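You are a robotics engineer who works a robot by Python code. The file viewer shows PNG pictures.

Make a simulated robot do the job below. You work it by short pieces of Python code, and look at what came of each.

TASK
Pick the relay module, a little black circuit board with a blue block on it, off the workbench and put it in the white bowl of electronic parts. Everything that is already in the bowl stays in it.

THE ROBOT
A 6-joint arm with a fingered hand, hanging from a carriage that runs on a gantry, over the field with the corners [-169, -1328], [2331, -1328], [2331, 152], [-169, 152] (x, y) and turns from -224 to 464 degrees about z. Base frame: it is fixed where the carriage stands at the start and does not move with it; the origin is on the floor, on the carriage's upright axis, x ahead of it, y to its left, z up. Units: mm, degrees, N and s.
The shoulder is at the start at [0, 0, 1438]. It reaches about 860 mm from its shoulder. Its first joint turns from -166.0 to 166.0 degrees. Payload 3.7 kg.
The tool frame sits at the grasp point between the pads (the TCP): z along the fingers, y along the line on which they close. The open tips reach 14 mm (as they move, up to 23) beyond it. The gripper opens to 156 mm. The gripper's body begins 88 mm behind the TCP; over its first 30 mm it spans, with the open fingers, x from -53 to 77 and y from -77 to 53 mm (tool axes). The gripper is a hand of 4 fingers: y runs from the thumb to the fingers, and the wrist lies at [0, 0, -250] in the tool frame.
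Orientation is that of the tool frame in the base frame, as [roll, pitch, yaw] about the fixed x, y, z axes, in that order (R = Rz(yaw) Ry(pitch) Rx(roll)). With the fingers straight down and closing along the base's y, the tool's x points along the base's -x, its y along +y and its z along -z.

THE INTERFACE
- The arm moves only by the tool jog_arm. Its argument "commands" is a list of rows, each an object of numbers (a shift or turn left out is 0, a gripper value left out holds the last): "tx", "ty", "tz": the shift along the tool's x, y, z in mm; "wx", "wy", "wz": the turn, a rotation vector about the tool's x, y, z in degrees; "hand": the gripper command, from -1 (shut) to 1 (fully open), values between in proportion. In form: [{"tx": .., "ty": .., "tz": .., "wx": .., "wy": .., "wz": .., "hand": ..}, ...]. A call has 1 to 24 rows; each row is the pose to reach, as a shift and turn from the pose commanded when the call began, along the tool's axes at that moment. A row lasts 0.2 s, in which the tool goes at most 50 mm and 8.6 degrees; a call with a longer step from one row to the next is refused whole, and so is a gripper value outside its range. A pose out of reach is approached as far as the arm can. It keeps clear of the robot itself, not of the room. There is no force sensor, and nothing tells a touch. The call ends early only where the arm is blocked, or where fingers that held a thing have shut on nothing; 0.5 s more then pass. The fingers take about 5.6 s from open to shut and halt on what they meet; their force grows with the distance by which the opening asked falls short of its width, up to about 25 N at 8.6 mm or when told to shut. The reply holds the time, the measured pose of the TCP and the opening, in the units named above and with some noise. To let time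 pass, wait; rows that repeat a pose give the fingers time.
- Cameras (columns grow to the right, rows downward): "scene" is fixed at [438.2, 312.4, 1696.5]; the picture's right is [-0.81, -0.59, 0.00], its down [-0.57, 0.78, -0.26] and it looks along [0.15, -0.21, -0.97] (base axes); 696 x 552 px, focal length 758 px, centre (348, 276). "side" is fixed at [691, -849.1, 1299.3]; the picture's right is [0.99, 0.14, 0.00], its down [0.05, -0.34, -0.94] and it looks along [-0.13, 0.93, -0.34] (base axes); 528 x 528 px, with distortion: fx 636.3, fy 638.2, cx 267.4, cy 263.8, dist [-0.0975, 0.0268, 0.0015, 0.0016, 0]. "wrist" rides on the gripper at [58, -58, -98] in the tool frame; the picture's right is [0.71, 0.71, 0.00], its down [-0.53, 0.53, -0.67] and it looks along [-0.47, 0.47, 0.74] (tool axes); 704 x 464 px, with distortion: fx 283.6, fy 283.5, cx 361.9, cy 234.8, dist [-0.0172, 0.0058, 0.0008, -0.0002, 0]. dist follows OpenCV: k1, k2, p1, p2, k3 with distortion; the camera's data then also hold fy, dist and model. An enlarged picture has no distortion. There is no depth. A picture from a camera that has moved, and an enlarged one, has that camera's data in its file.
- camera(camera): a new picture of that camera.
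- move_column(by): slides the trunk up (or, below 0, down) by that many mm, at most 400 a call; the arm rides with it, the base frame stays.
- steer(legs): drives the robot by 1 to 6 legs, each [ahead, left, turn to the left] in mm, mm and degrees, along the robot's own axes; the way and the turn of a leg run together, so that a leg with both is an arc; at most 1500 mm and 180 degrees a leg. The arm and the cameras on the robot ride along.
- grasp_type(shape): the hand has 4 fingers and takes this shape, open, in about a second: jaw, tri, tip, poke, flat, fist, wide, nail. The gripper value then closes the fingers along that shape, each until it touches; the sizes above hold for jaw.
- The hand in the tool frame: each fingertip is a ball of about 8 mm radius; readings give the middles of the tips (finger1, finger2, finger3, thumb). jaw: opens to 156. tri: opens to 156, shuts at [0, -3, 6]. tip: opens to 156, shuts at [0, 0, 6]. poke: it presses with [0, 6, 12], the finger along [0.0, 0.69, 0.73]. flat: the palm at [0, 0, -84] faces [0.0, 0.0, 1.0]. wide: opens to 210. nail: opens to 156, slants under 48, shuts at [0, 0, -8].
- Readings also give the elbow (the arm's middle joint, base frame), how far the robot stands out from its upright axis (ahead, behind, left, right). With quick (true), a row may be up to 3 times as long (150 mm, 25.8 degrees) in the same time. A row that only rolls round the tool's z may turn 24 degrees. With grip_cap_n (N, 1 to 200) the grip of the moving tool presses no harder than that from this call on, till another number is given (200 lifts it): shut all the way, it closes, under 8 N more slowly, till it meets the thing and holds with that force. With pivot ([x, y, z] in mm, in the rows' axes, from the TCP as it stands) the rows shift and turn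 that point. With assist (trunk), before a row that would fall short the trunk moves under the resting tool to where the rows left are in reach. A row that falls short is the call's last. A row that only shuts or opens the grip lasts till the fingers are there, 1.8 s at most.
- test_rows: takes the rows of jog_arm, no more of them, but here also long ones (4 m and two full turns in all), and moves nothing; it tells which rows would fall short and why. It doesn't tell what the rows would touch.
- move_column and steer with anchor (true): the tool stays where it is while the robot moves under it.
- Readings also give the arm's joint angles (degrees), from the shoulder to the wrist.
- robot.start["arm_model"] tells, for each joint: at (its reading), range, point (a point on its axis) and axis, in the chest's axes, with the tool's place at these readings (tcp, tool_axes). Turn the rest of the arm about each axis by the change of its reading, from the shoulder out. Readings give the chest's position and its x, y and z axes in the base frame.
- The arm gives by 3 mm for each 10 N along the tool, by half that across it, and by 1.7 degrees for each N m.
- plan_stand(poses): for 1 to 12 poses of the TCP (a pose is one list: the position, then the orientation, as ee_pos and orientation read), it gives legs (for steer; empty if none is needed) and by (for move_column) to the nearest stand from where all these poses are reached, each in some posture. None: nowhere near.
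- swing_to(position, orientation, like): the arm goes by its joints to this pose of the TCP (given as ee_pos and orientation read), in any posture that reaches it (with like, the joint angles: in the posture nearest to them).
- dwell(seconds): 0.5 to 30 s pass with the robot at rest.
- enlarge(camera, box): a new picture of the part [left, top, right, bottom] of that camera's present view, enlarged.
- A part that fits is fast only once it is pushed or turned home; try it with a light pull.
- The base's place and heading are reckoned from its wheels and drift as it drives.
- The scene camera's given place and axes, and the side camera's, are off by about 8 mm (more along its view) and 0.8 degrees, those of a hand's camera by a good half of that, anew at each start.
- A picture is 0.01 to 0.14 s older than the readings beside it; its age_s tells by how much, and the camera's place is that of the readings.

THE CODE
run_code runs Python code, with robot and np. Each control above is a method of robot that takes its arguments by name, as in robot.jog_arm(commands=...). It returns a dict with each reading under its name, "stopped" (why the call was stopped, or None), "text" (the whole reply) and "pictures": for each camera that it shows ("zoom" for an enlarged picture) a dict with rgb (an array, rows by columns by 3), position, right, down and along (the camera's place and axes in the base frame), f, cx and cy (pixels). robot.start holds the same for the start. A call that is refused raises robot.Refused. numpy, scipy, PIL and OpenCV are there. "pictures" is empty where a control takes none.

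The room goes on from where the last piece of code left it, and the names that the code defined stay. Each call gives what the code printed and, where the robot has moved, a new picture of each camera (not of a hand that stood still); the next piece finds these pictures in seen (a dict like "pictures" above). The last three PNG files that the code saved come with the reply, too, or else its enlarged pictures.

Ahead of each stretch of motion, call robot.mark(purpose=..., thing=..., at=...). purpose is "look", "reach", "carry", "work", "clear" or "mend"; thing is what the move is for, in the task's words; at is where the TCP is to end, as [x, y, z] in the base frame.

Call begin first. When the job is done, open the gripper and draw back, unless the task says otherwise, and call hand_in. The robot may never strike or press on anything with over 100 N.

Request:
begin()

```text
The code runs in /workdir/runs/start0.
time: 0.0
ee_pos: [250.1, 361.3, 979.9]
orientation: [180.0, 0.0, 180.0]
width: 155.9
shape: jaw
fingertips: [[86.0, 0.0, 5.7], [0.4, 86.1, 5.5], [-86.4, -0.1, 6.2], [0.0, -85.7, 5.5]]
joint angles: [-55.3, 26.7, 0.0, 88.3, 0.0, -115.1, -34.7]
elbow: [105.2, 152.0, 1147.0]
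trunk travel left (down, up): [-664.0, 15.0]
robot x, y, heading: [-1.7, -3.0, 0.1]
stands out: [345.0, 94.0, 456.0, 94.0]
chest position: [0.0, 0.5, 1438.1]
chest axes: [[1.0, 0.0, 0.0], [0.0, 1.0, 0.0], [0.0, 0.0, 1.0]]
at 0 s; pictures: scene, wrist, side
```

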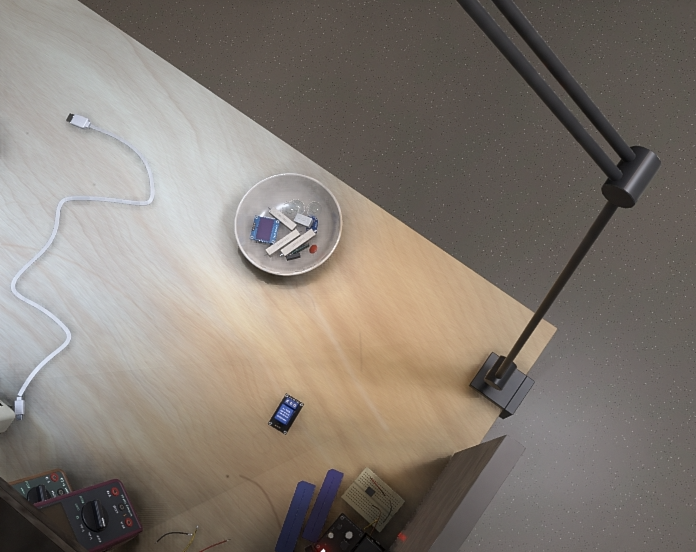

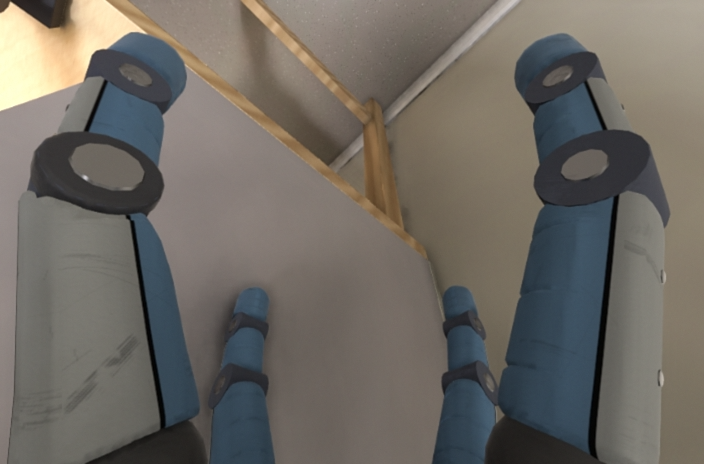

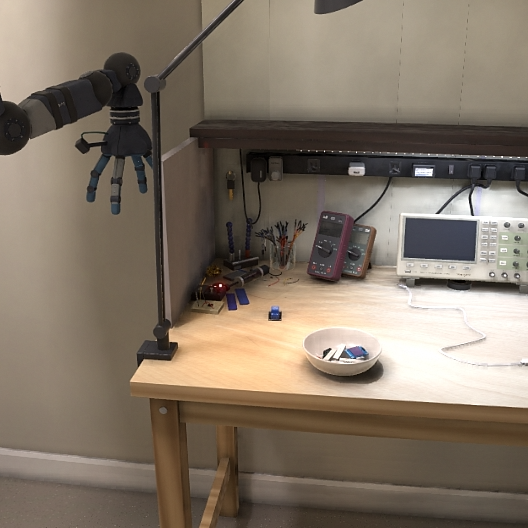

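```python
print(robot.start.keys())
print(robot.start['arm_model'])
for k,p in robot.start['pictures'].items():
    print(k,{a:b for a,b in p.items() if a!='rgb'})
a=robot.enlarge(camera='scene',box=[246,373,326,453])
b=robot.enlarge(camera='side',box=[245,283,305,343])
c=robot.enlarge(camera='scene',box=[223,160,353,290])
for z in (a,b,c): print({a:b for a,b in z['pictures']['zoom'].items() if a!='rgb'}, z['pictures']['zoom']['rgb'].shape)
```

```text
dict_keys(['stopped', 'text', 'time', 'ee_pos', 'orientation', 'width', 'shape', 'fingertips', 'joint angles', 'elbow', 'trunk travel left (down, up)', 'robot x, y, heading', 'stands out', 'chest position', 'chest axes', 'pictures', 'arm_model'])
{'at': [-55.33, 26.71, 0.0, 88.35, -0.01, -115.05, -34.66], 'range': [[-164.0, 164.0], [-66.0, 124.0], [0.0, 0.0], [2.0, 147.0], [-84.0, 84.0], [-115.0, 115.0], [-172.0, 172.0]], 'point': [[0.0, 0.0, 98.4], [0.0, 0.0, 0.0], [26.0, 37.6, -90.9], [104.6, 151.3, -287.4], [212.3, 306.9, -237.7], [249.9, 361.4, -206.7], [250.0, 361.4, -276.7]], 'axis': [[0.0, 0.0, -1.0], [0.8224, -0.5689, 0.0], [0.0, 0.0, 0.0], [0.8224, -0.5689, 0.0], [0.2409, 0.3483, -0.9059], [0.8225, -0.5687, 0.0001], [0.0001, 0.0, -1.0]], 'slides': [False, False, False, False, False, False, False], 'tcp': [250.0, 361.4, -457.0], 'tool_axes': [[-1.0, 0.0, -0.0001], [0.0, 1.0, 0.0], [0.0001, 0.0, -1.0]]}
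scene {'position': array([ 438.2,  312.4, 1696.5]), 'right': array([-0.8092, -0.5875,  0.    ]), 'down': array([-0.5678,  0.7821, -0.2568]), 'along': array([ 0.1509, -0.2078, -0.9665]), 'f': 758.3, 'cx': 348.0, 'cy': 276.0, 'age_s': 0.077}
wrist {'position': array([ 190.6,  305.4, 1078.7]), 'right': array([-0.7068,  0.7074,  0.    ]), 'down': array([0.5268, 0.5264, 0.6673]), 'along': array([ 0.472 ,  0.4717, -0.7448]), 'f': 283.6, 'cx': 361.9, 'cy': 234.8, 'fy': 283.5, 'dist': array([-0.0172,  0.0058,  0.0008, -0.0002,  0.    ]), 'model': 'radial', 'age_s': 0.08}
side {'position': array([ 691. , -849.1, 1299.3]), 'right': array([0.9905, 0.1377, 0.    ]), 'down': array([ 0.0467, -0.3362, -0.9406]), 'along': array([-0.1295,  0.9317, -0.3394]), 'f': 636.3, 'cx': 267.4, 'cy': 263.8, 'fy': 638.2, 'dist': array([-0.0975,  0.0268,  0.0015,  0.0016,  0.    ]), 'model': 'radial', 'age_s': 0.103}
{'position': array([ 438.2,  312.4, 1696.5]), 'right': array([-0.8092, -0.5875,  0.    ]), 'down': array([-0.5678,  0.7821, -0.2568]), 'along': array([ 0.1509, -0.2078, -0.9665]), 'f': 5232.3, 'cx': 775.8, 'cy': -669.3, 'age_s': 0.077} (552, 696, 3)
{'position': array([ 691. , -849.1, 1299.3]), 'right': array([0.9905, 0.1377, 0.    ]), 'down': array([ 0.0467, -0.3362, -0.9406]), 'along': array([-0.1295,  0.9317, -0.3394]), 'f': 5592.6, 'cx': 197.3, 'cy': -167.7, 'age_s': 0.103} (528, 528, 3)
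{'position': array([ 438.2,  312.4, 1696.5]), 'right': array([-0.8092, -0.5875,  0.    ]), 'down': array([-0.5678,  0.7821, -0.2568]), 'along': array([ 0.1509, -0.2078, -0.9665]), 'f': 3219.9, 'cx': 602.8, 'cy': 492.6, 'age_s': 0.077} (552, 696, 3)
at 0 s; pictures: 002_zoom.png, 003_zoom.png, 004_zoom.png
```

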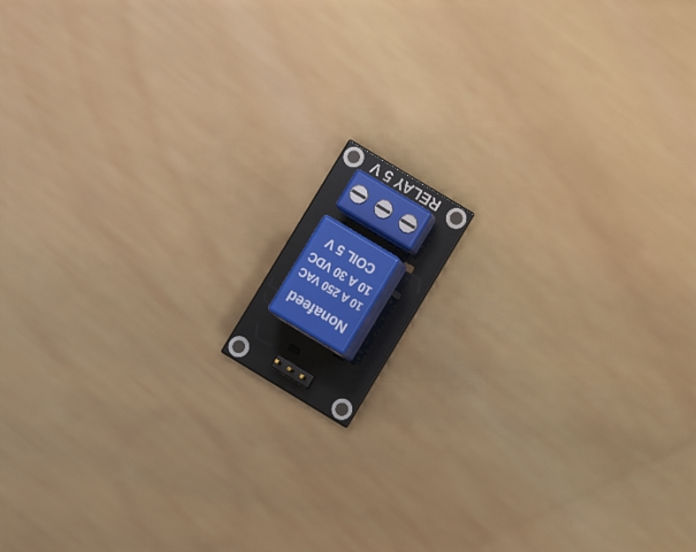

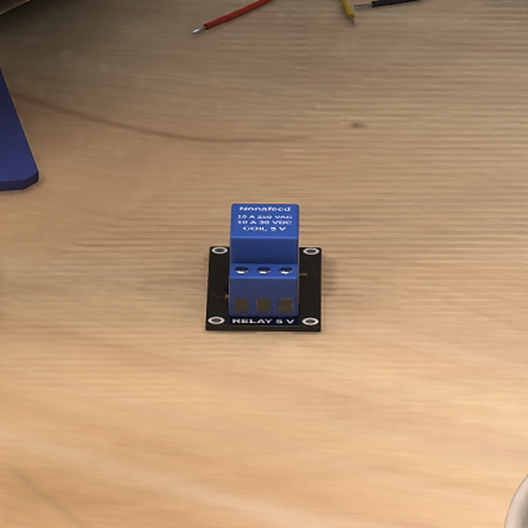

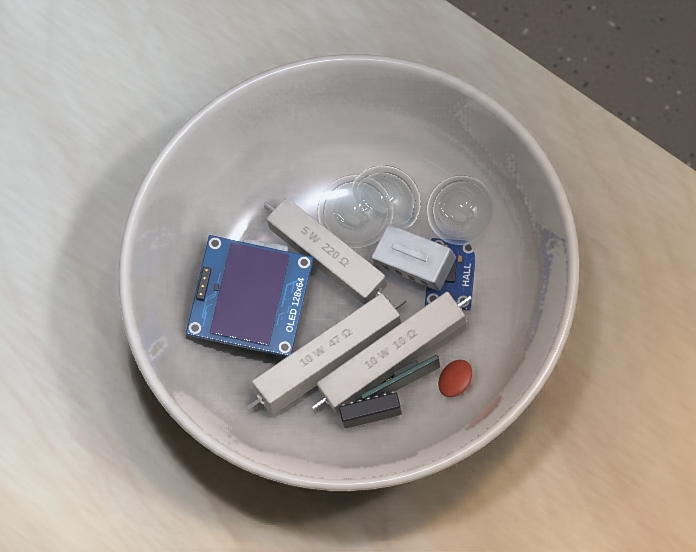

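```python
import cv2
from PIL import Image
from scipy.spatial.transform import Rotation as Rot
def ray(p,uv):
    fx=p['f'];fy=p.get('fy',fx)
    if 'dist' in p and p['dist'] is not None:
        K=np.array([[fx,0,p['cx']],[0,fy,p['cy']],[0,0,1]])
        x,y=cv2.undistortPoints(np.array([[uv]],float),K,np.array(p['dist'],float))[0,0]
    else:
        x=(uv[0]-p['cx'])/fx;y=(uv[1]-p['cy'])/fy
    d=np.array(p['right'])*x+np.array(p['down'])*y+np.array(p['along'])
    return np.array(p['position'],float),d/np.linalg.norm(d)
def proj(p,X):
    X=np.atleast_2d(np.array(X,float))-p['position']
    R=np.array([p['right'],p['down'],p['along']]);c=X@R.T
    fx=p['f'];fy=p.get('fy',fx)
    K=np.array([[fx,0,p['cx']],[0,fy,p['cy']],[0,0,1]])
    return cv2.projectPoints(c,np.zeros(3),np.zeros(3),K,np.array(p.get('dist',np.zeros(5)),float))[0][:,0]
def tri(*rs):
    A=np.zeros((3,3));B=np.zeros(3)
    for o,d in rs:
        M=np.eye(3)-np.outer(d,d);A+=M;B+=M@o
    X=np.linalg.solve(A,B)
    return X,[round(float(np.linalg.norm(np.cross(X-o,d))),1) for o,d in rs]
def onz(p,uv,z):
    o,d=ray(p,uv);return o+d*(z-o[2])/d[2]
np.set_printoptions(precision=1,suppress=True)
A=a['pictures']['zoom'];B=b['pictures']['zoom'];C=c['pictures']['zoom']
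S=robot.start['pictures']['scene'];D=robot.start['pictures']['side'];W0=robot.start['pictures']['wrist']
for u,v in [((456,218),(216,320)),((353,157),(310,321)),((342,409),(220,250)),((238,346),(310,251)),((383,209),(263,270)),((400,260),(231,236)),((325,214),(298,237)),((268,310),(298,204)),((343,357),(232,204))]:
    print(tri(ray(A,u),ray(B,v)))
print('table corner',tri(ray(S,(556,328)),ray(D,(130,381))))
print('lamp elbow',tri(ray(S,(632,177)),ray(D,(154,84))))
print('lamp base',tri(ray(S,(500,373)),ray(D,(162,329))))
d=robot.enlarge(camera='side',box=[290,300,395,400])
e=robot.enlarge(camera='side',box=[0,0,264,264])
f_=robot.enlarge(camera='side',box=[130,200,320,390])
```

```text
(array([536. , 277. , 773.2]), [2.7, 2.7])
(array([556.9, 279.1, 773.3]), [2.6, 2.6])
(array([532. , 314.7, 773.3]), [2.4, 2.4])
(array([552.9, 316.7, 773.4]), [2.2, 2.2])
(array([545.9, 283.5, 783.1]), [2.5, 2.5])
(array([537.8, 288.9, 788.5]), [2.6, 2.6])
(array([552.9, 290.2, 788.6]), [2.5, 2.5])
(array([550.8, 308.9, 788.4]), [2.4, 2.4])
(array([535.7, 307.6, 788.1]), [2.4, 2.4])
table corner (array([339. ,  16.9, 769.8]), [4.5, 4.5])
lamp elbow (array([ 400.9,   51.3, 1235.9]), [1.3, 1.3])
lamp base (array([368. , 115.3, 818.6]), [3.6, 3.6])
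at 0 s; pictures: 005_zoom.png, 006_zoom.png, 007_zoom.png
```

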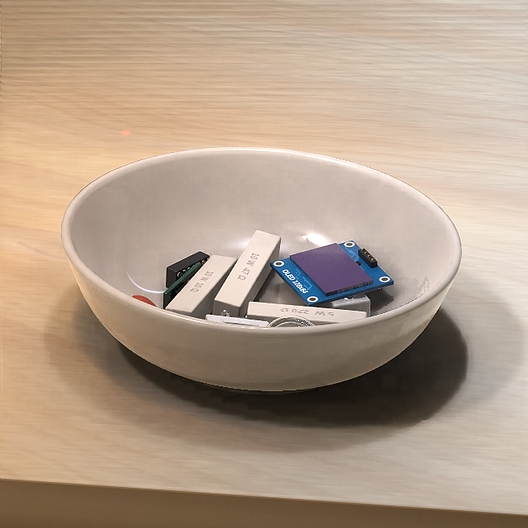

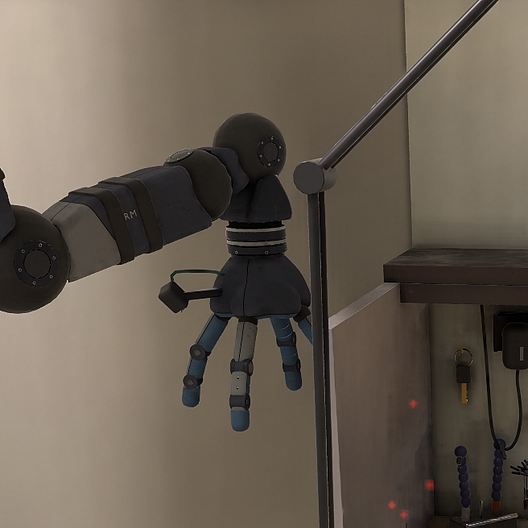

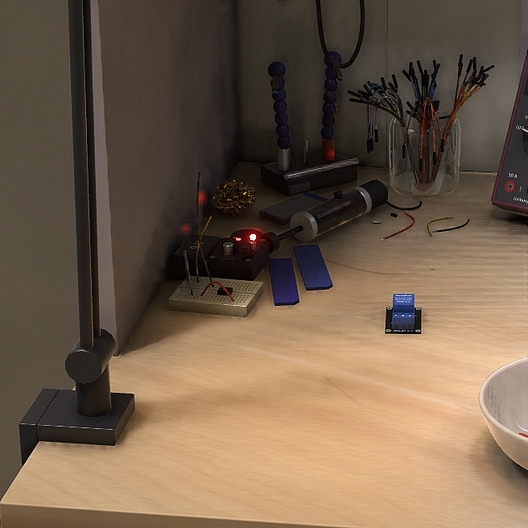

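```python
Dz=d['pictures']['zoom'];E=e['pictures']['zoom'];F=f_['pictures']['zoom']
def plane(p,u,v):
    o,d1=ray(p,u);_,d2=ray(p,v);n=np.cross(d1,d2);return o,n/np.linalg.norm(n)
def hit(pl,r):
    o,n=pl;q,dd=r;return q+dd*((o-q)@n)/(dd@n)
pl=plane(S,(622,166),(481,0))
for uv in [(163,76),(200,40),(242,0),(315,12),(340,10),(365,0)]:
    print(uv,hit(pl,ray(D,uv)))
pl2=plane(D,(163,76),(242,0))
for uv in [(622,166),(550,82),(481,0)]: print(uv,hit(pl2,ray(S,uv)))
print('panel top front',tri(ray(S,(516,440)),ray(D,(164,160))))
print('panel bottom front', onz(D,(171,327),771), onz(S,(452,457),771))
print('shelf')
for z in (1080,1100,1120): print(z,onz(D,(191,129),z),onz(D,(528,139),z),onz(S,(0,480),z),onz(S,(75,551),z))
# bowl
print('oled',tri(ray(C,(215,243)),ray(Dz,(385,280))),tri(ray(C,(304,262)),ray(Dz,(312,299))),tri(ray(C,(285,347)),ray(Dz,(278,264))),tri(ray(C,(195,328)),ray(Dz,(349,245))))
def circ(P):
    P=np.array(P);M=np.c_[2*P[:,:2],np.ones(len(P))];s=np.linalg.lstsq(M,(P[:,:2]**2).sum(1),rcond=None)[0];return s[:2],np.sqrt(s[2]+s[0]**2+s[1]**2)
for z in (800,805,810,815,820):
    print(z,circ([onz(C,u,z) for u in [(121,270),(350,55),(579,270),(350,490),(190,118),(512,118),(512,425),(186,422)]]),circ([onz(Dz,u,z) for u in [(62,230),(260,147),(462,245),(260,333),(120,165),(400,180),(400,305),(120,297)]]))
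g=robot.enlarge(camera='side',box=[180,0,440,200])
h=robot.enlarge(camera='scene',box=[220,380,460,552])
```

```text
(163, 76) [ 415.8   51.9 1246.6]
(200, 40) [ 468.7   62.6 1295.3]
(242, 0) [ 527.    74.  1348.4]
(315, 12) [ 631.5   26.9 1330.3]
(340, 10) [ 664.1   16.8 1332.5]
(365, 0) [ 695.3   13.2 1344.5]
(622, 166) [ 409.2   50.6 1240.6]
(550, 82) [ 473.7   63.8 1299.7]
(481, 0) [ 524.7   73.5 1346.3]
panel top front (array([ 354.9,  214.8, 1095.5]), [5.8, 5.8])
panel bottom front [354.7 221.8 771. ] [352.1 220.8 771. ]
shelf
1080 [ 282.8  704.2 1080. ] [1087.8  678.7 1080. ] [ 658.2  474.5 1080. ] [ 575.7  479.6 1080. ]
1100 [ 320.   562.5 1100. ] [1051.6  539.3 1100. ] [ 651.   469.2 1100. ] [ 571.2  474.2 1100. ]
1120 [ 357.3  420.9 1120. ] [1015.4  400.  1120. ] [ 643.9  463.9 1120. ] [ 566.8  468.7 1120. ]
oled (array([722. , 123.6, 791.3]), [4.0, 4.0]) (array([697.7, 112.2, 788.5]), [4.0, 4.0]) (array([686. , 136.6, 788.3]), [3.8, 3.8]) (array([710.2, 148. , 791.4]), [3.7, 3.7])
800 (array([678.2, 108. ]), np.float64(67.14254140649795)) (array([682.4, 138.2]), np.float64(68.50300263484601))
805 (array([676.8, 109.2]), np.float64(66.76807101381813)) (array([682.5, 128.3]), np.float64(67.81701222191457))
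810 (array([675.5, 110.3]), np.float64(66.39360062114278)) (array([682.6, 118.4]), np.float64(67.13102180899402))
815 (array([674.2, 111.4]), np.float64(66.01913022846622)) (array([682.6, 108.5]), np.float64(66.44503139606692))
820 (array([672.8, 112.6]), np.float64(65.64465983579304)) (array([682.7,  98.6]), np.float64(65.7590409831377))
at 0 s; pictures: 008_zoom.png, 009_zoom.png
```

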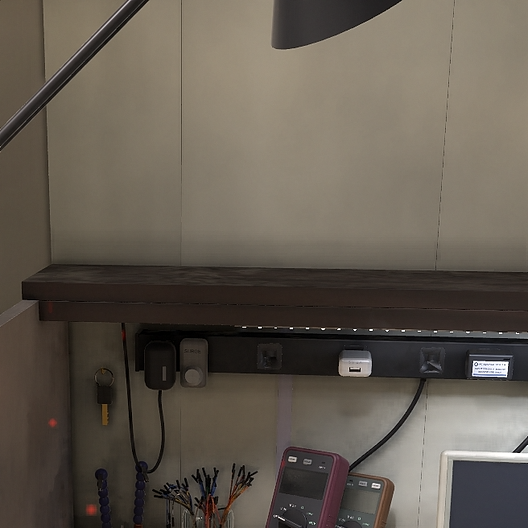

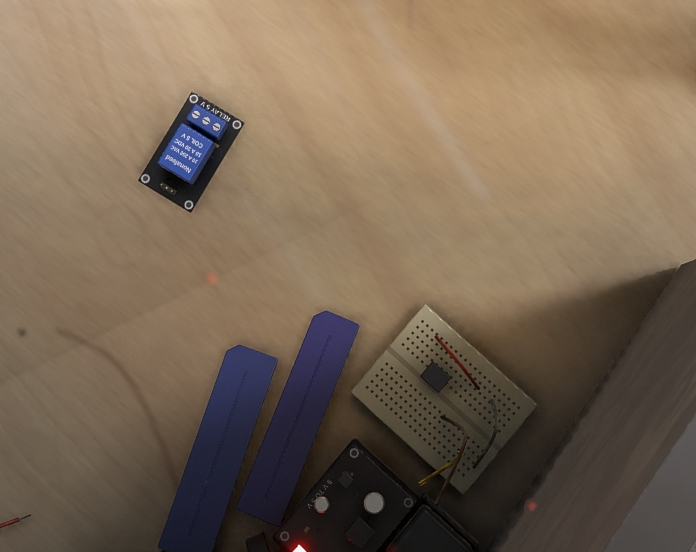

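```python
for uv in [(200,72),(300,152),(420,255),(10,108),(70,91)]:
    print(uv,onz(W0,uv,771))
for uv in [(130,3),(200,60),(300,140),(425,247)]:
    print('edge',uv,onz(W0,uv,771))
am=robot.start['arm_model']
def fk(q):
    T=np.eye(4);pts=[]
    for i in range(7):
        ax=np.array(am['axis'][i],float);p=np.array(am['point'][i],float)
        pts.append((T@np.r_[p,1])[:3])
        if np.linalg.norm(ax)<.1: continue
        R=Rot.from_rotvec(ax/np.linalg.norm(ax)*np.radians(q[i]-am['at'][i])).as_matrix()
        M=np.eye(4);M[:3,:3]=R;M[:3,3]=p-R@p;T=T@M
    return (T@np.r_[am['tcp'],1])[:3],T[:3,:3]@np.array(am['tool_axes']).T,pts
from scipy.optimize import least_squares
def ik(P,yaw,stand,zs):
    Rb=Rot.from_euler('z',stand[2],degrees=True).as_matrix();o=np.array([stand[0],stand[1],zs])
    Pt=Rb.T@(np.array(P)-o);Rt=Rb.T@Rot.from_euler('xyz',[180,0,yaw],degrees=True).as_matrix()
    def f(q):
        p,R,_=fk(q);return np.r_[p-Pt,300*Rot.from_matrix(R.T@Rt).as_rotvec(),q[2]]
    s=least_squares(f,am['at']);return s.x,round(s.cost,2),Rb@fk(s.x)[2][3]+o
for stand in [(570,-140,38),(570,-120,38)]:
  for zs in (1438,1400,1380):
    print(stand,zs)
    for P in [(544,298,786),(544,298,860),(672,115,860),(672,115,800)]:
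        print('  ',P,*ik(P,275.6,stand,zs))
print(robot.plan_stand(poses=[[544,298,786,180,0,-84.4],[672,115,860,180,0,-84.4]])['text'])
z1=robot.enlarge(camera='wrist',box=[0,0,352,232])
z2=robot.enlarge(camera='scene',box=[440,300,600,460])
```

```text
(200, 72) [346.5 239.8 771. ]
(300, 152) [345.2 358.7 771. ]
(420, 255) [351.5 594.1 771. ]
(10, 108) [519.6 112.8 771. ]
(70, 91) [455.6 153.6 771. ]
edge (130, 3) [337.6 174.7 771. ]
edge (200, 60) [336.7 235.3 771. ]
edge (300, 140) [333.5 349.9 771. ]
edge (425, 247) [335.5 585.5 771. ]
(570, -140, 38) 1438
   (544, 298, 786) [-55.4  30.6  -0.   38.5   0.  -69.1 -92.2] 0.0 [ 557.9   62.8 1163.8]
   (544, 298, 860) [-55.4  24.5  -0.   65.8  -0.2 -90.3 -92. ] 0.0 [ 559.8   32.7 1143.9]
   (672, 115, 860) [ -30.2   -4.7   -0.   105.1   -0.  -100.4 -117.4] 0.0 [ 572.6 -133.4 1096.9]
   (672, 115, 800) [ -30.2   -4.1   -0.    91.6    0.   -87.5 -117.4] 0.0 [ 574.  -129.9 1097. ]
(570, -140, 38) 1400
   (544, 298, 786) [-55.4  26.2   0.   55.1   0.  -81.3 -92.2] 0.0 [ 559.2   41.2 1111. ]
   (544, 298, 860) [-55.4  24.1   0.   74.6  -0.  -98.7 -92.2] 0.0 [ 559.8   30.6 1104.7]
   (672, 115, 860) [ -30.2   -3.9   -0.   112.5    0.  -108.6 -117.4] 0.0 [ 574.3 -129.1 1059. ]
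   (672, 115, 800) [ -30.2   -4.8    0.   100.5   -0.   -95.7 -117.4] 0.0 [ 572.5 -133.6 1058.8]
(570, -140, 38) 1380
   (544, 298, 786) [-55.4  25.1   0.   61.4   0.  -86.5 -92.2] 0.0 [ 559.5   35.5 1087.5]
   (544, 298, 860) [ -55.4   24.4    0.    78.5   -0.  -102.9  -92.2] 0.0 [ 559.8   31.7 1085.3]
   (672, 115, 860) [ -30.2   -3.2   -0.   116.1    0.  -112.9 -117.4] 0.0 [ 576.  -124.8 1039.2]
   (672, 115, 800) [ -30.2   -4.7   -0.   104.7   -0.  -100.  -117.4] 0.0 [ 572.5 -133.5 1038.9]
(570, -120, 38) 1438
   (544, 298, 786) [-55.6  24.7  -0.   49.1   0.  -73.8 -92. ] 0.0 [ 559.2   53.2 1144.2]
   (544, 298, 860) [-55.6  20.5   0.   72.3  -0.  -92.8 -92. ] 0.0 [ 560.5   31.5 1132.4]
   (672, 115, 860) [ -28.5   -7.8    0.   108.2   -0.  -100.4 -119.1] 0.0 [ 565.4 -130.5 1097. ]
   (672, 115, 800) [ -28.6   -7.2   -0.    94.7    0.   -87.5 -119.1] 0.0 [ 566.9 -127.  1096.9]
(570, -120, 38) 1400
   (544, 298, 786) [-55.6  21.7   0.   62.6   0.  -84.3 -92. ] 0.0 [ 560.1   37.7 1097.6]
   (544, 298, 860) [ -55.6   20.4    0.    80.6   -0.  -101.   -92. ] 0.0 [ 560.6   31.1 1094.2]
   (672, 115, 860) [ -28.5   -7.    -0.   115.6    0.  -108.6 -119.1] 0.0 [ 567.3 -126.2 1058.8]
   (672, 115, 800) [ -28.5   -7.9   -0.   103.5   -0.   -95.7 -119. ] 0.0 [ 565.3 -130.6 1059. ]
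(570, -120, 38) 1380
   (544, 298, 786) [-55.6  20.9  -0.   68.3   0.1 -89.1 -92.1] 0.0 [ 560.4   33.4 1075.4]
   (544, 298, 860) [ -55.6   20.8    0.    84.3   -0.  -105.1  -92. ] 0.0 [ 560.4   32.9 1075.1]
   (672, 115, 860) [ -28.5   -6.2    0.   119.3    0.  -113.  -119.1] 0.0 [ 569.1 -121.8 1038.8]
   (672, 115, 800) [ -28.5   -7.8   -0.   107.8   -0.   -99.9 -119.1] 0.0 [ 565.4 -130.5 1039. ]
legs: [[375.0, 149.0, 0.0]]
by: 0.0
at 0 s; pictures: scene, wrist, side, 011_zoom.png, 012_zoom.png
```

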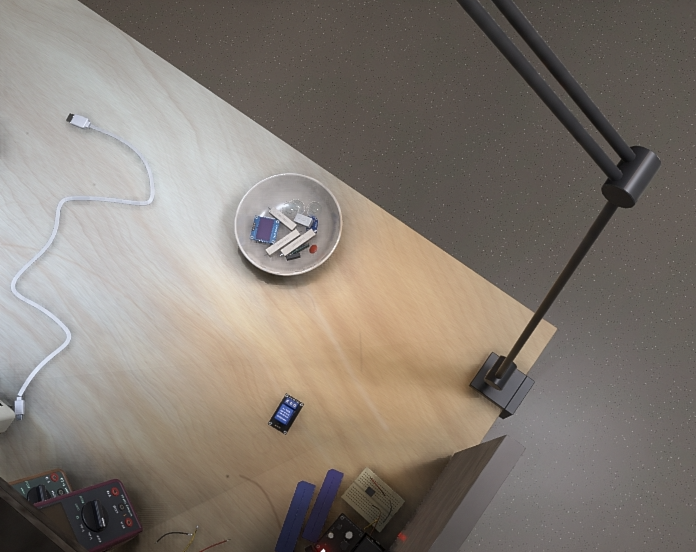

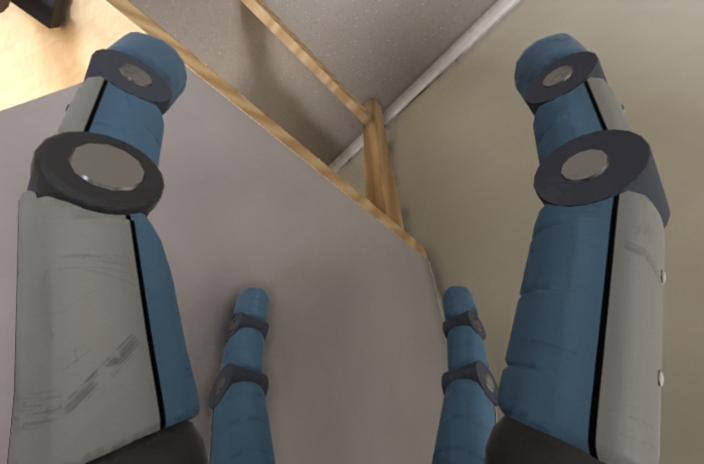

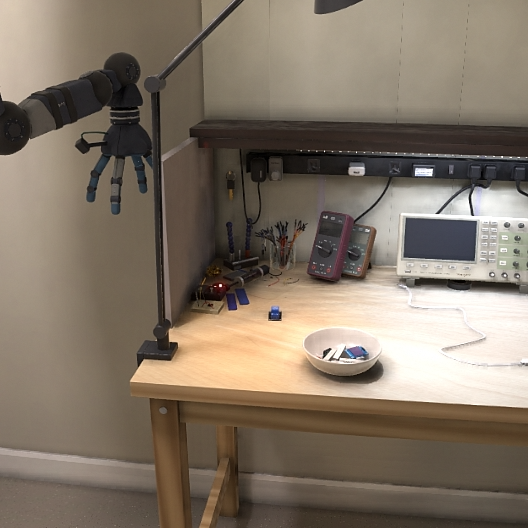

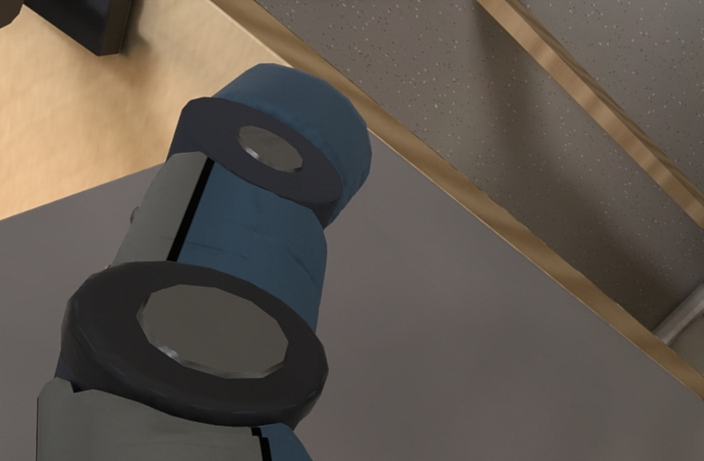

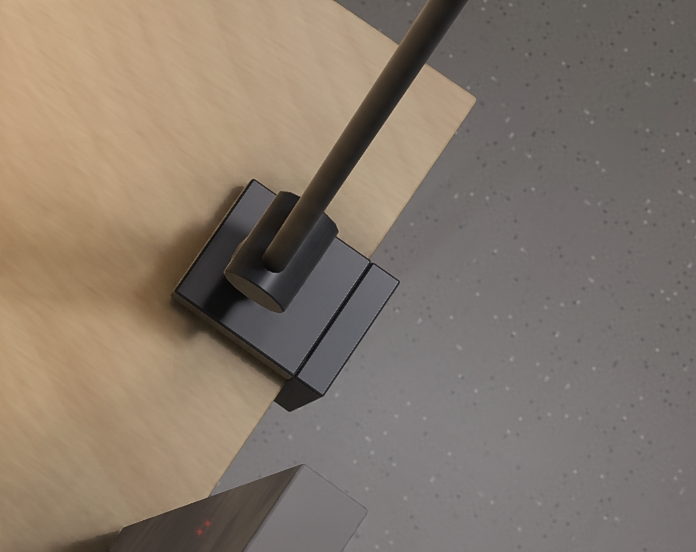

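```python
def leg(cur,tgt):
    th=np.radians(tgt[2]-cur[2]);h=np.radians(cur[2])
    dv=np.array([[np.cos(h),np.sin(h)],[-np.sin(h),np.cos(h)]])@(np.array(tgt[:2],float)-cur[:2])
    if abs(th)>1e-4:
        V=np.array([[np.sin(th),-(1-np.cos(th))],[1-np.cos(th),np.sin(th)]])/th;dv=np.linalg.solve(V,dv)
    return [float(dv[0]),float(dv[1]),float(np.degrees(th))]
L=[leg([0,0,0],[260,-535,38]),leg([260,-535,38],[575,-530,38])]
print(L)
robot.mark(purpose='reach',thing='relay module',at=[544,298,790])
r=robot.steer(legs=L)
print(r['text'])
```

```text
[[72.98620895390265, -601.4632118532606, 38.0], [251.30169476274568, -189.99331095954875, 0.0]]
time: 5.2
ee_pos: [547.4, -91.8, 980.5]
orientation: [180.0, 0.0, -142.4]
width: 155.9
shape: jaw
fingertips: [[86.0, 0.0, 5.7], [0.4, 86.1, 5.5], [-86.4, -0.1, 6.2], [0.0, -85.7, 5.5]]
joint angles: [-55.3, 26.7, 0.0, 88.3, 0.0, -115.1, -34.7]
elbow: [560.1, -347.5, 1150.1]
trunk travel left (down, up): [-664.0, 15.0]
robot x, y, heading: [566.4, -530.7, 37.5]
stands out: [345.0, 94.0, 456.0, 94.0]
chest position: [569.9, -530.4, 1437.5]
chest axes: [[0.792, 0.6105, 0.0], [-0.6105, 0.792, 0.0], [0.0, 0.0, 1.0]]
at 5 s; pictures: scene, wrist, side
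```

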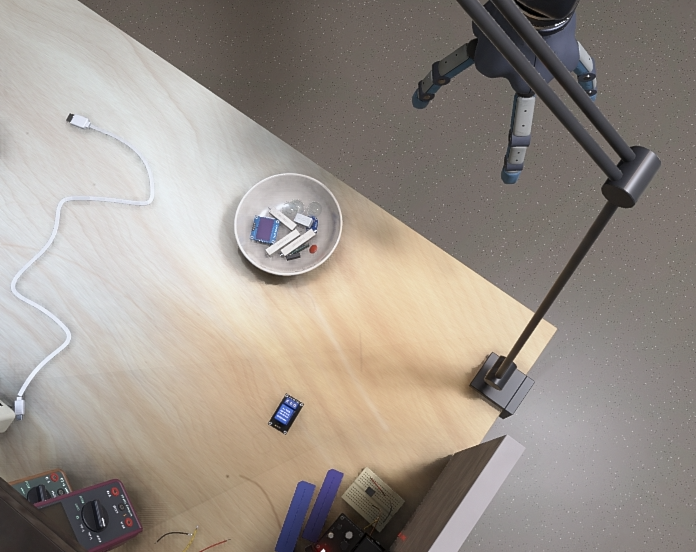

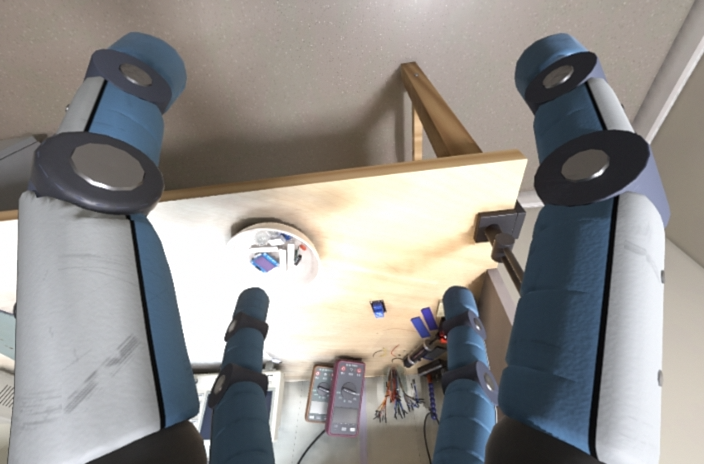

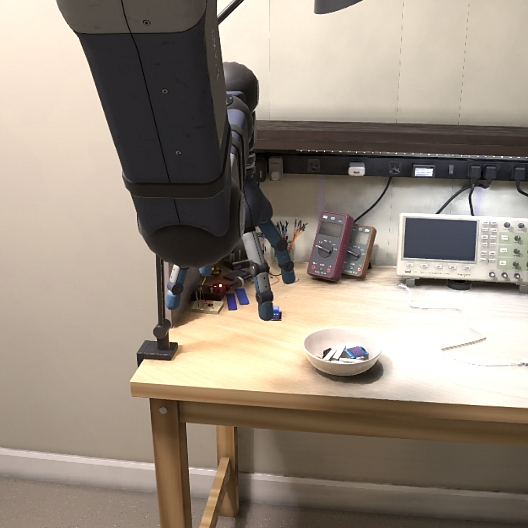

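```python
r1=r;P1=dict(seen)
def zoom(cam,box): return robot.enlarge(camera=cam,box=box)['pictures']['zoom']
Z1r=zoom('wrist',[320,270,438,348])
Z1b=zoom('wrist',[205,212,340,301])
Z1s=zoom('scene',[400,40,610,200])
def tipsw(r):
    R=Rot.from_euler('xyz',r['orientation'],degrees=True).as_matrix();return np.array(r['fingertips'])@R.T+r['ee_pos']
print(proj(Z1s,tipsw(r1)),proj(P1['side'],tipsw(r1)),proj(P1['wrist'],tipsw(r1)))
holes=np.array([[536,277,773.2],[556.9,279.1,773.3],[532,314.7,773.3],[552.9,316.7,773.4]])
print(proj(Z1r,holes))
```

```text
[[567.4 178.9]
 [320.  437.7]
 [ 25.3 193.3]
 [277.4 -52. ]] [[177.4 310.6]
 [210.5 276.8]
 [294.4 285.6]
 [271.1 321.4]] [[548.   65.1]
 [461.2 293.4]
 [259.9 292.5]
 [171.5  65. ]]
[[433.2 194.1]
 [367.5 203.1]
 [451.6 259.6]
 [388.7 267.7]]
at 5 s; pictures: 016_zoom.png, 017_zoom.png, 018_zoom.png
```

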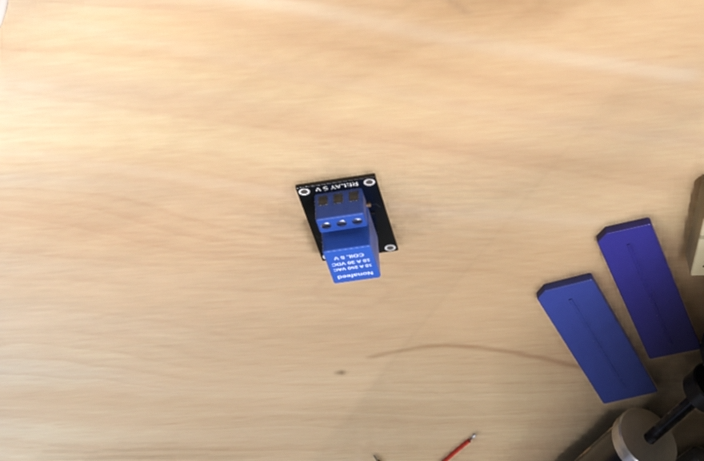

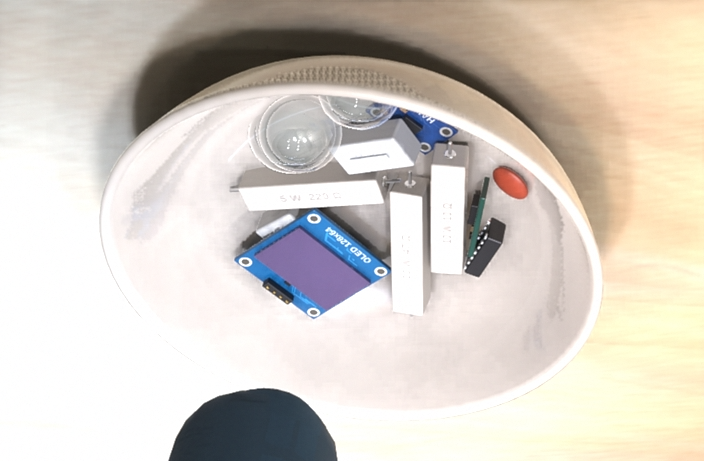

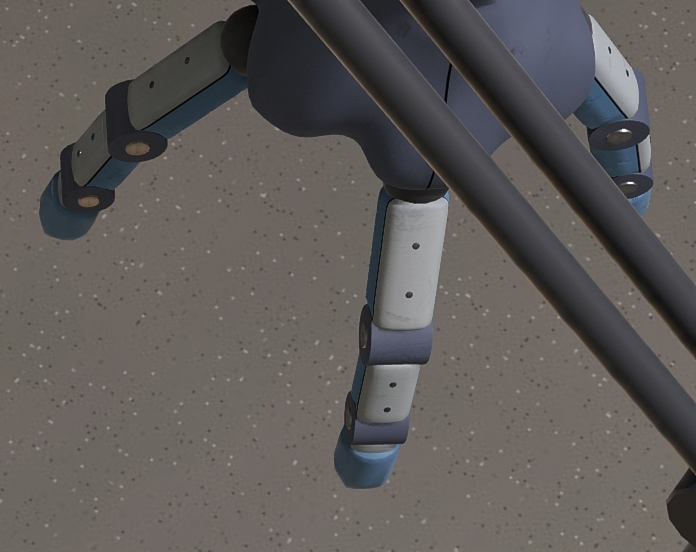

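```python
r=robot.steer(legs=[leg([569,-530.5,37.6],[585,-138,37.6])])
print(r['text'])
if not r['stopped']:
    r=robot.grasp_type(shape='tip');print(r['text'])
```

```text
time: 7.8
ee_pos: [561.1, 299.4, 981.2]
orientation: [-180.0, 0.0, -142.2]
width: 155.9
shape: jaw
fingertips: [[86.0, 0.0, 5.7], [0.4, 86.1, 5.5], [-86.4, -0.1, 6.2], [0.0, -85.7, 5.5]]
joint angles: [-55.3, 26.7, 0.0, 88.3, 0.0, -115.1, -34.7]
elbow: [572.0, 42.8, 1149.6]
trunk travel left (down, up): [-664.0, 15.0]
robot x, y, heading: [580.1, -144.0, 37.8]
stands out: [345.0, 94.0, 456.0, 94.0]
chest position: [584.0, -139.8, 1437.3]
chest axes: [[0.7902, 0.6128, 0.0], [-0.6128, 0.7902, 0.0], [0.0, 0.0, 1.0]]
time: 8.7
ee_pos: [561.1, 299.9, 981.3]
orientation: [-180.0, 0.0, -142.2]
width: 156.0
shape: tip
fingertips: [[113.8, 0.2, -10.2], [0.4, 86.1, 5.5], [-113.5, -0.4, -10.0], [0.0, -85.7, 5.5]]
joint angles: [-55.3, 26.7, 0.0, 88.3, 0.0, -115.1, -34.7]
elbow: [574.3, 42.7, 1152.4]
trunk travel left (down, up): [-664.0, 15.0]
robot x, y, heading: [580.1, -143.5, 37.8]
stands out: [375.0, 94.0, 456.0, 94.0]
chest position: [584.0, -139.3, 1437.3]
chest axes: [[0.7902, 0.6129, 0.0], [-0.6129, 0.7902, 0.0], [0.0, 0.0, 1.0]]
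at 9 s; pictures: scene, wrist, side
```

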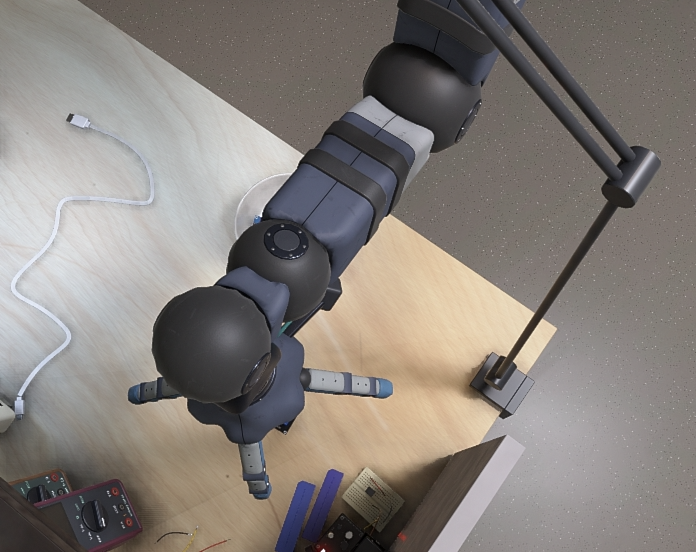

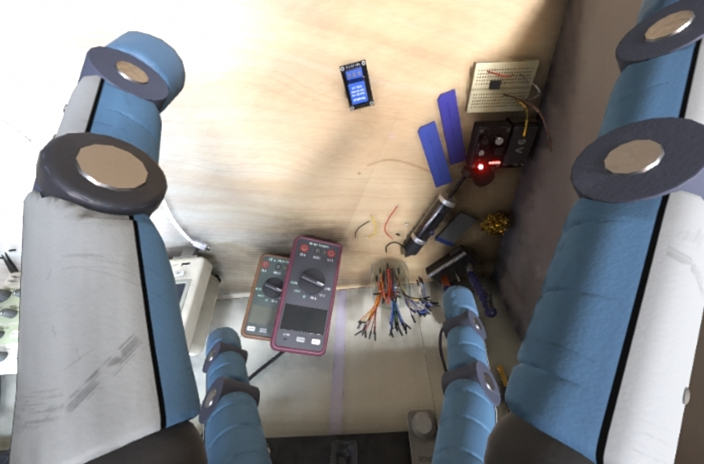

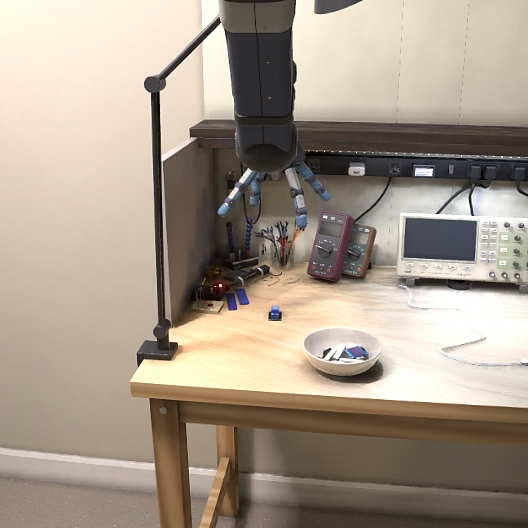

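```python
r2=r;P2=dict(seen)
Z2r=zoom('wrist',[297,46,415,124])
Z2d=zoom('side',[205,140,345,280])
Z2s=zoom('scene',[120,330,400,510])
print(proj(Z2r,holes));print(proj(Z2d,tipsw(r2)),proj(Z2s,tipsw(r2)))
print({k:v for k,v in Z2r.items() if k!='rgb'})
```

```text
[[526.5 102.8]
 [399.6 136. ]
 [563.9 343.8]
 [447.2 371.2]]
[[ 90.4 291. ]
 [209.7 252.9]
 [481.3 232.9]
 [388.5 333.3]] [[624.7 181.2]
 [325.6 429.4]
 [ 14.7 199.1]
 [325.1 -24. ]]
{'position': array([ 551.2,  217.8, 1079.4]), 'right': array([-1. ,  0.1, -0. ]), 'down': array([0.1, 0.7, 0.7]), 'along': array([ 0.1,  0.7, -0.7]), 'f': 1646.8, 'cx': 386.3, 'cy': 1106.4, 'age_s': 0.098}
at 9 s; pictures: 022_zoom.png, 023_zoom.png, 024_zoom.png
```

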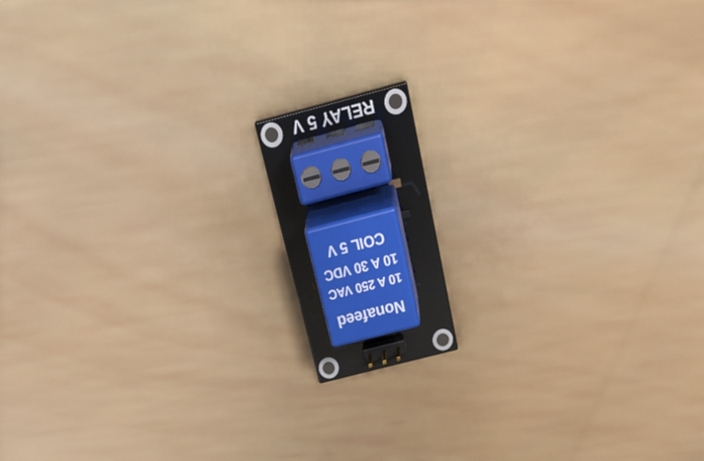

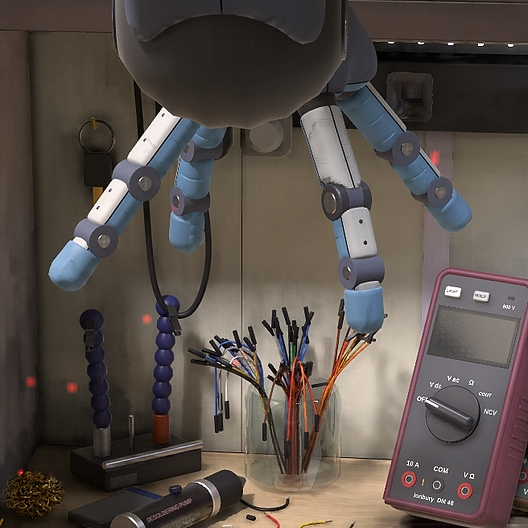

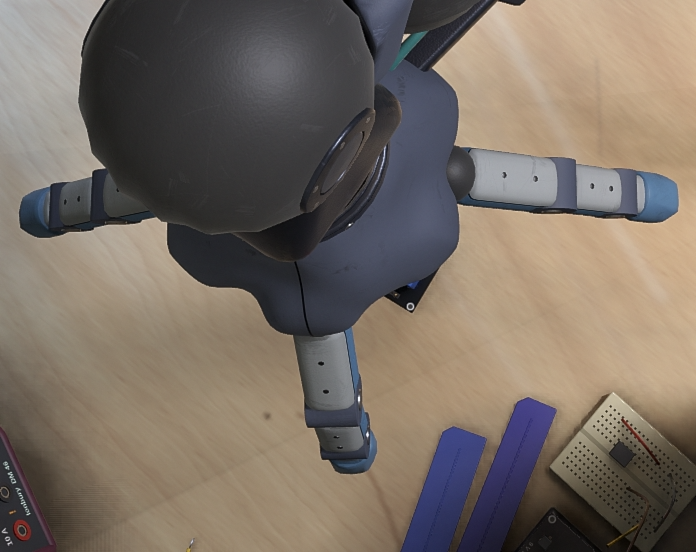

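```python
h2=[(396,101),(272,134),(442.5,339.5),(328.5,368)]
for z in (770,775,780,785,790):
    Q=np.array([onz(Z2r,u,z) for u in h2]);print(z,Q.mean(0),np.linalg.norm(Q[0]-Q[1]).round(2),np.linalg.norm(Q[2]-Q[3]).round(2),np.linalg.norm(Q[0]-Q[2]).round(2),np.linalg.norm(Q[1]-Q[3]).round(2),np.degrees(np.arctan2(*(Q[2]+Q[3]-Q[0]-Q[1])[[1,0]])).round(1))
for u,v in [((369,182.5),h2[0]),((304,191.5),h2[1]),((390,247.5),h2[2])]:
    print(tri(ray(Z1r,u),ray(Z2r,v)))
T=tipsw(r2)
for i,u,v in [(0,(659,198),(68,274)),(1,(353,453),(186,236)),(2,(40,214),(456,216))]:
    X,e_=tri(ray(Z2s,u),ray(Z2d,v));print(X,e_,T[i],T[i]-X)
```

```text
770 [565.5 294.6 770. ] 20.98 20.98 37.8 37.94 95.7
775 [565.3 293.4 775. ] 20.64 20.64 37.19 37.32 95.7
780 [565.1 292.1 780. ] 20.3 20.3 36.58 36.71 95.7
785 [564.8 290.9 785. ] 19.96 19.96 35.97 36.1 95.7
790 [564.6 289.6 790. ] 19.62 19.62 35.35 35.49 95.7
(array([556.4, 275. , 768.4]), [0.6, 0.6])
(array([577.3, 277.1, 768.6]), [0.6, 0.6])
(array([552.5, 312.9, 768.2]), [0.7, 0.7])
[458.7 229.3 999.7] [1.9, 1.9] [471.1 230.3 991.5] [12.3  1.  -8.2]
[494.7 367.8 984.5] [0.7, 0.7] [508.  367.7 975.8] [13.3 -0.2 -8.7]
[ 637.5  367.2 1000.4] [0.2, 0.2] [651.  369.1 991.3] [13.5  2.  -9.1]
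at 9 s; pictures: none, as the robot has not moved
```

```python
def Rof(r): return Rot.from_euler('xyz',r['orientation'],degrees=True).as_matrix()
def hv(w): return float(np.clip(-1+2*w/156,-1,1))
def rows_to(r,path):
    R0=Rof(r);p0=np.array(r['ee_pos']);out=[]
    for P,R,w in path:
        t=R0.T@(np.array(P)-p0);wv=Rot.from_matrix(R0.T@R).as_rotvec(degrees=True)
        d_=dict(tx=float(t[0]),ty=float(t[1]),tz=float(t[2]),wx=float(wv[0]),wy=float(wv[1]),wz=float(wv[2]))
        if w is not None: d_['hand']=hv(w)
        out.append(d_)
    return out
def Rdown(y): return Rot.from_euler('xyz',[180,0,y],degrees=True).as_matrix()
sm=lambda s:s*s*(3-2*s)
p0=np.array(r['ee_pos']);p1=np.array([562,298,822.]);N=20
path=[(p0+(p1-p0)*sm((i+1)/N),Rdown(217.8+57.9*sm(min(1,(i+1)/16))),156-(156-44)*min(1,(i+1)/18)) for i in range(N)]
rows=rows_to(r,path)
print(robot.test_rows(commands=rows)['text'])
robot.mark(purpose='reach',thing='relay module',at=p1.tolist())
r=robot.jog_arm(commands=rows);print(r['text'])
```

```text
every row is in reach
fingertips at the last pose, as now bent (base frame): [[573.0, 183.0, 831.0], [476.0, 288.0, 815.0], [550.0, 410.0, 831.0], [647.0, 305.0, 815.0]]
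time: 13.1
ee_pos: [560.8, 297.4, 822.0]
orientation: [-180.0, -0.2, -84.6]
width: 43.5
shape: tip
fingertips: [[112.2, -0.8, -10.4], [0.4, 29.2, 5.6], [-113.5, -0.2, -10.2], [0.0, -29.4, 5.7]]
joint angles: [-55.3, 26.3, 0.0, 54.5, -0.2, -81.0, -92.1]
elbow: [575.7, 41.1, 1148.8]
joints allow a turn about the tool's z of: [260.0, -80.0]
trunk travel left (down, up): [-664.0, 15.0]
robot x, y, heading: [580.1, -143.6, 37.8]
stands out: [323.0, 94.0, 469.0, 94.0]
chest position: [584.0, -139.4, 1437.3]
chest axes: [[0.7902, 0.6129, 0.0], [-0.6129, 0.7902, 0.0], [0.0, 0.0, 1.0]]
at 13 s; pictures: scene, wrist, side
```

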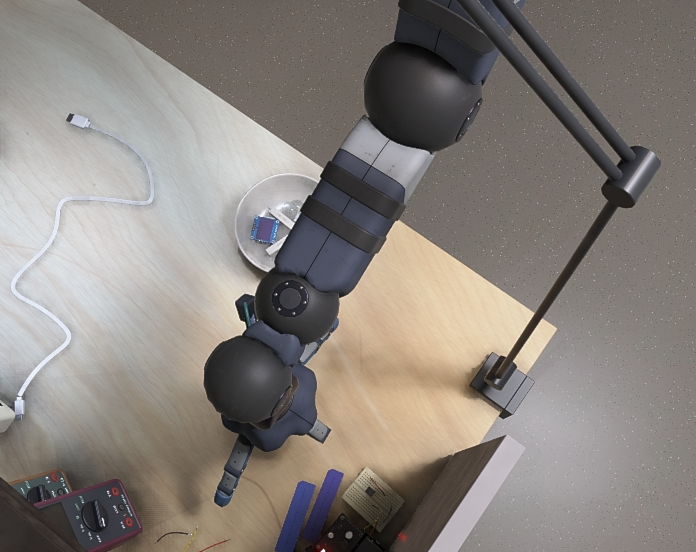

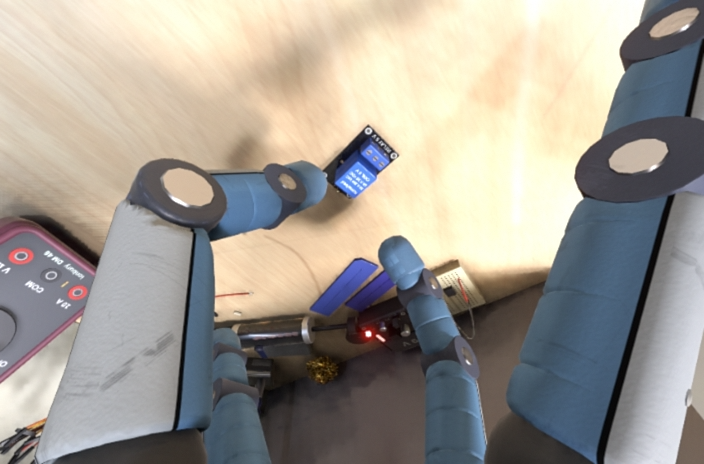

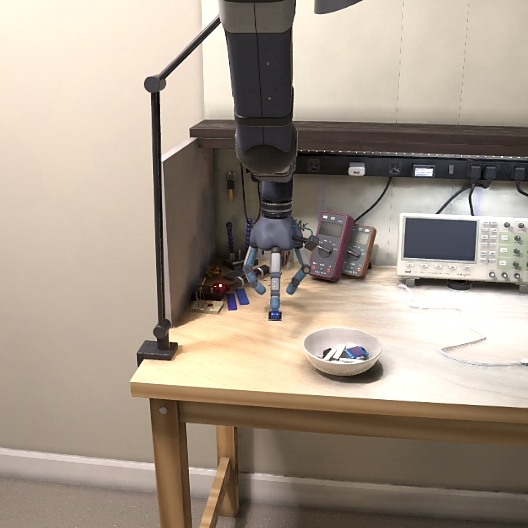

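```python
r3=r;P3=dict(seen)
Z3r=zoom('wrist',[250,115,500,280])
Z3d=zoom('side',[240,262,310,332])
print(proj(Z3r,tipsw(r3)),proj(Z3d,tipsw(r3)))
```

```text
[[1245.3 -342.3]
 [ 430.5  370.1]
 [ -46.4  614. ]
 [ 179.8  174.1]] [[311.2 373.7]
 [205.7 253.6]
 [327.8  48.6]
 [430.8 257.1]]
at 13 s; pictures: 028_zoom.png, 029_zoom.png
```

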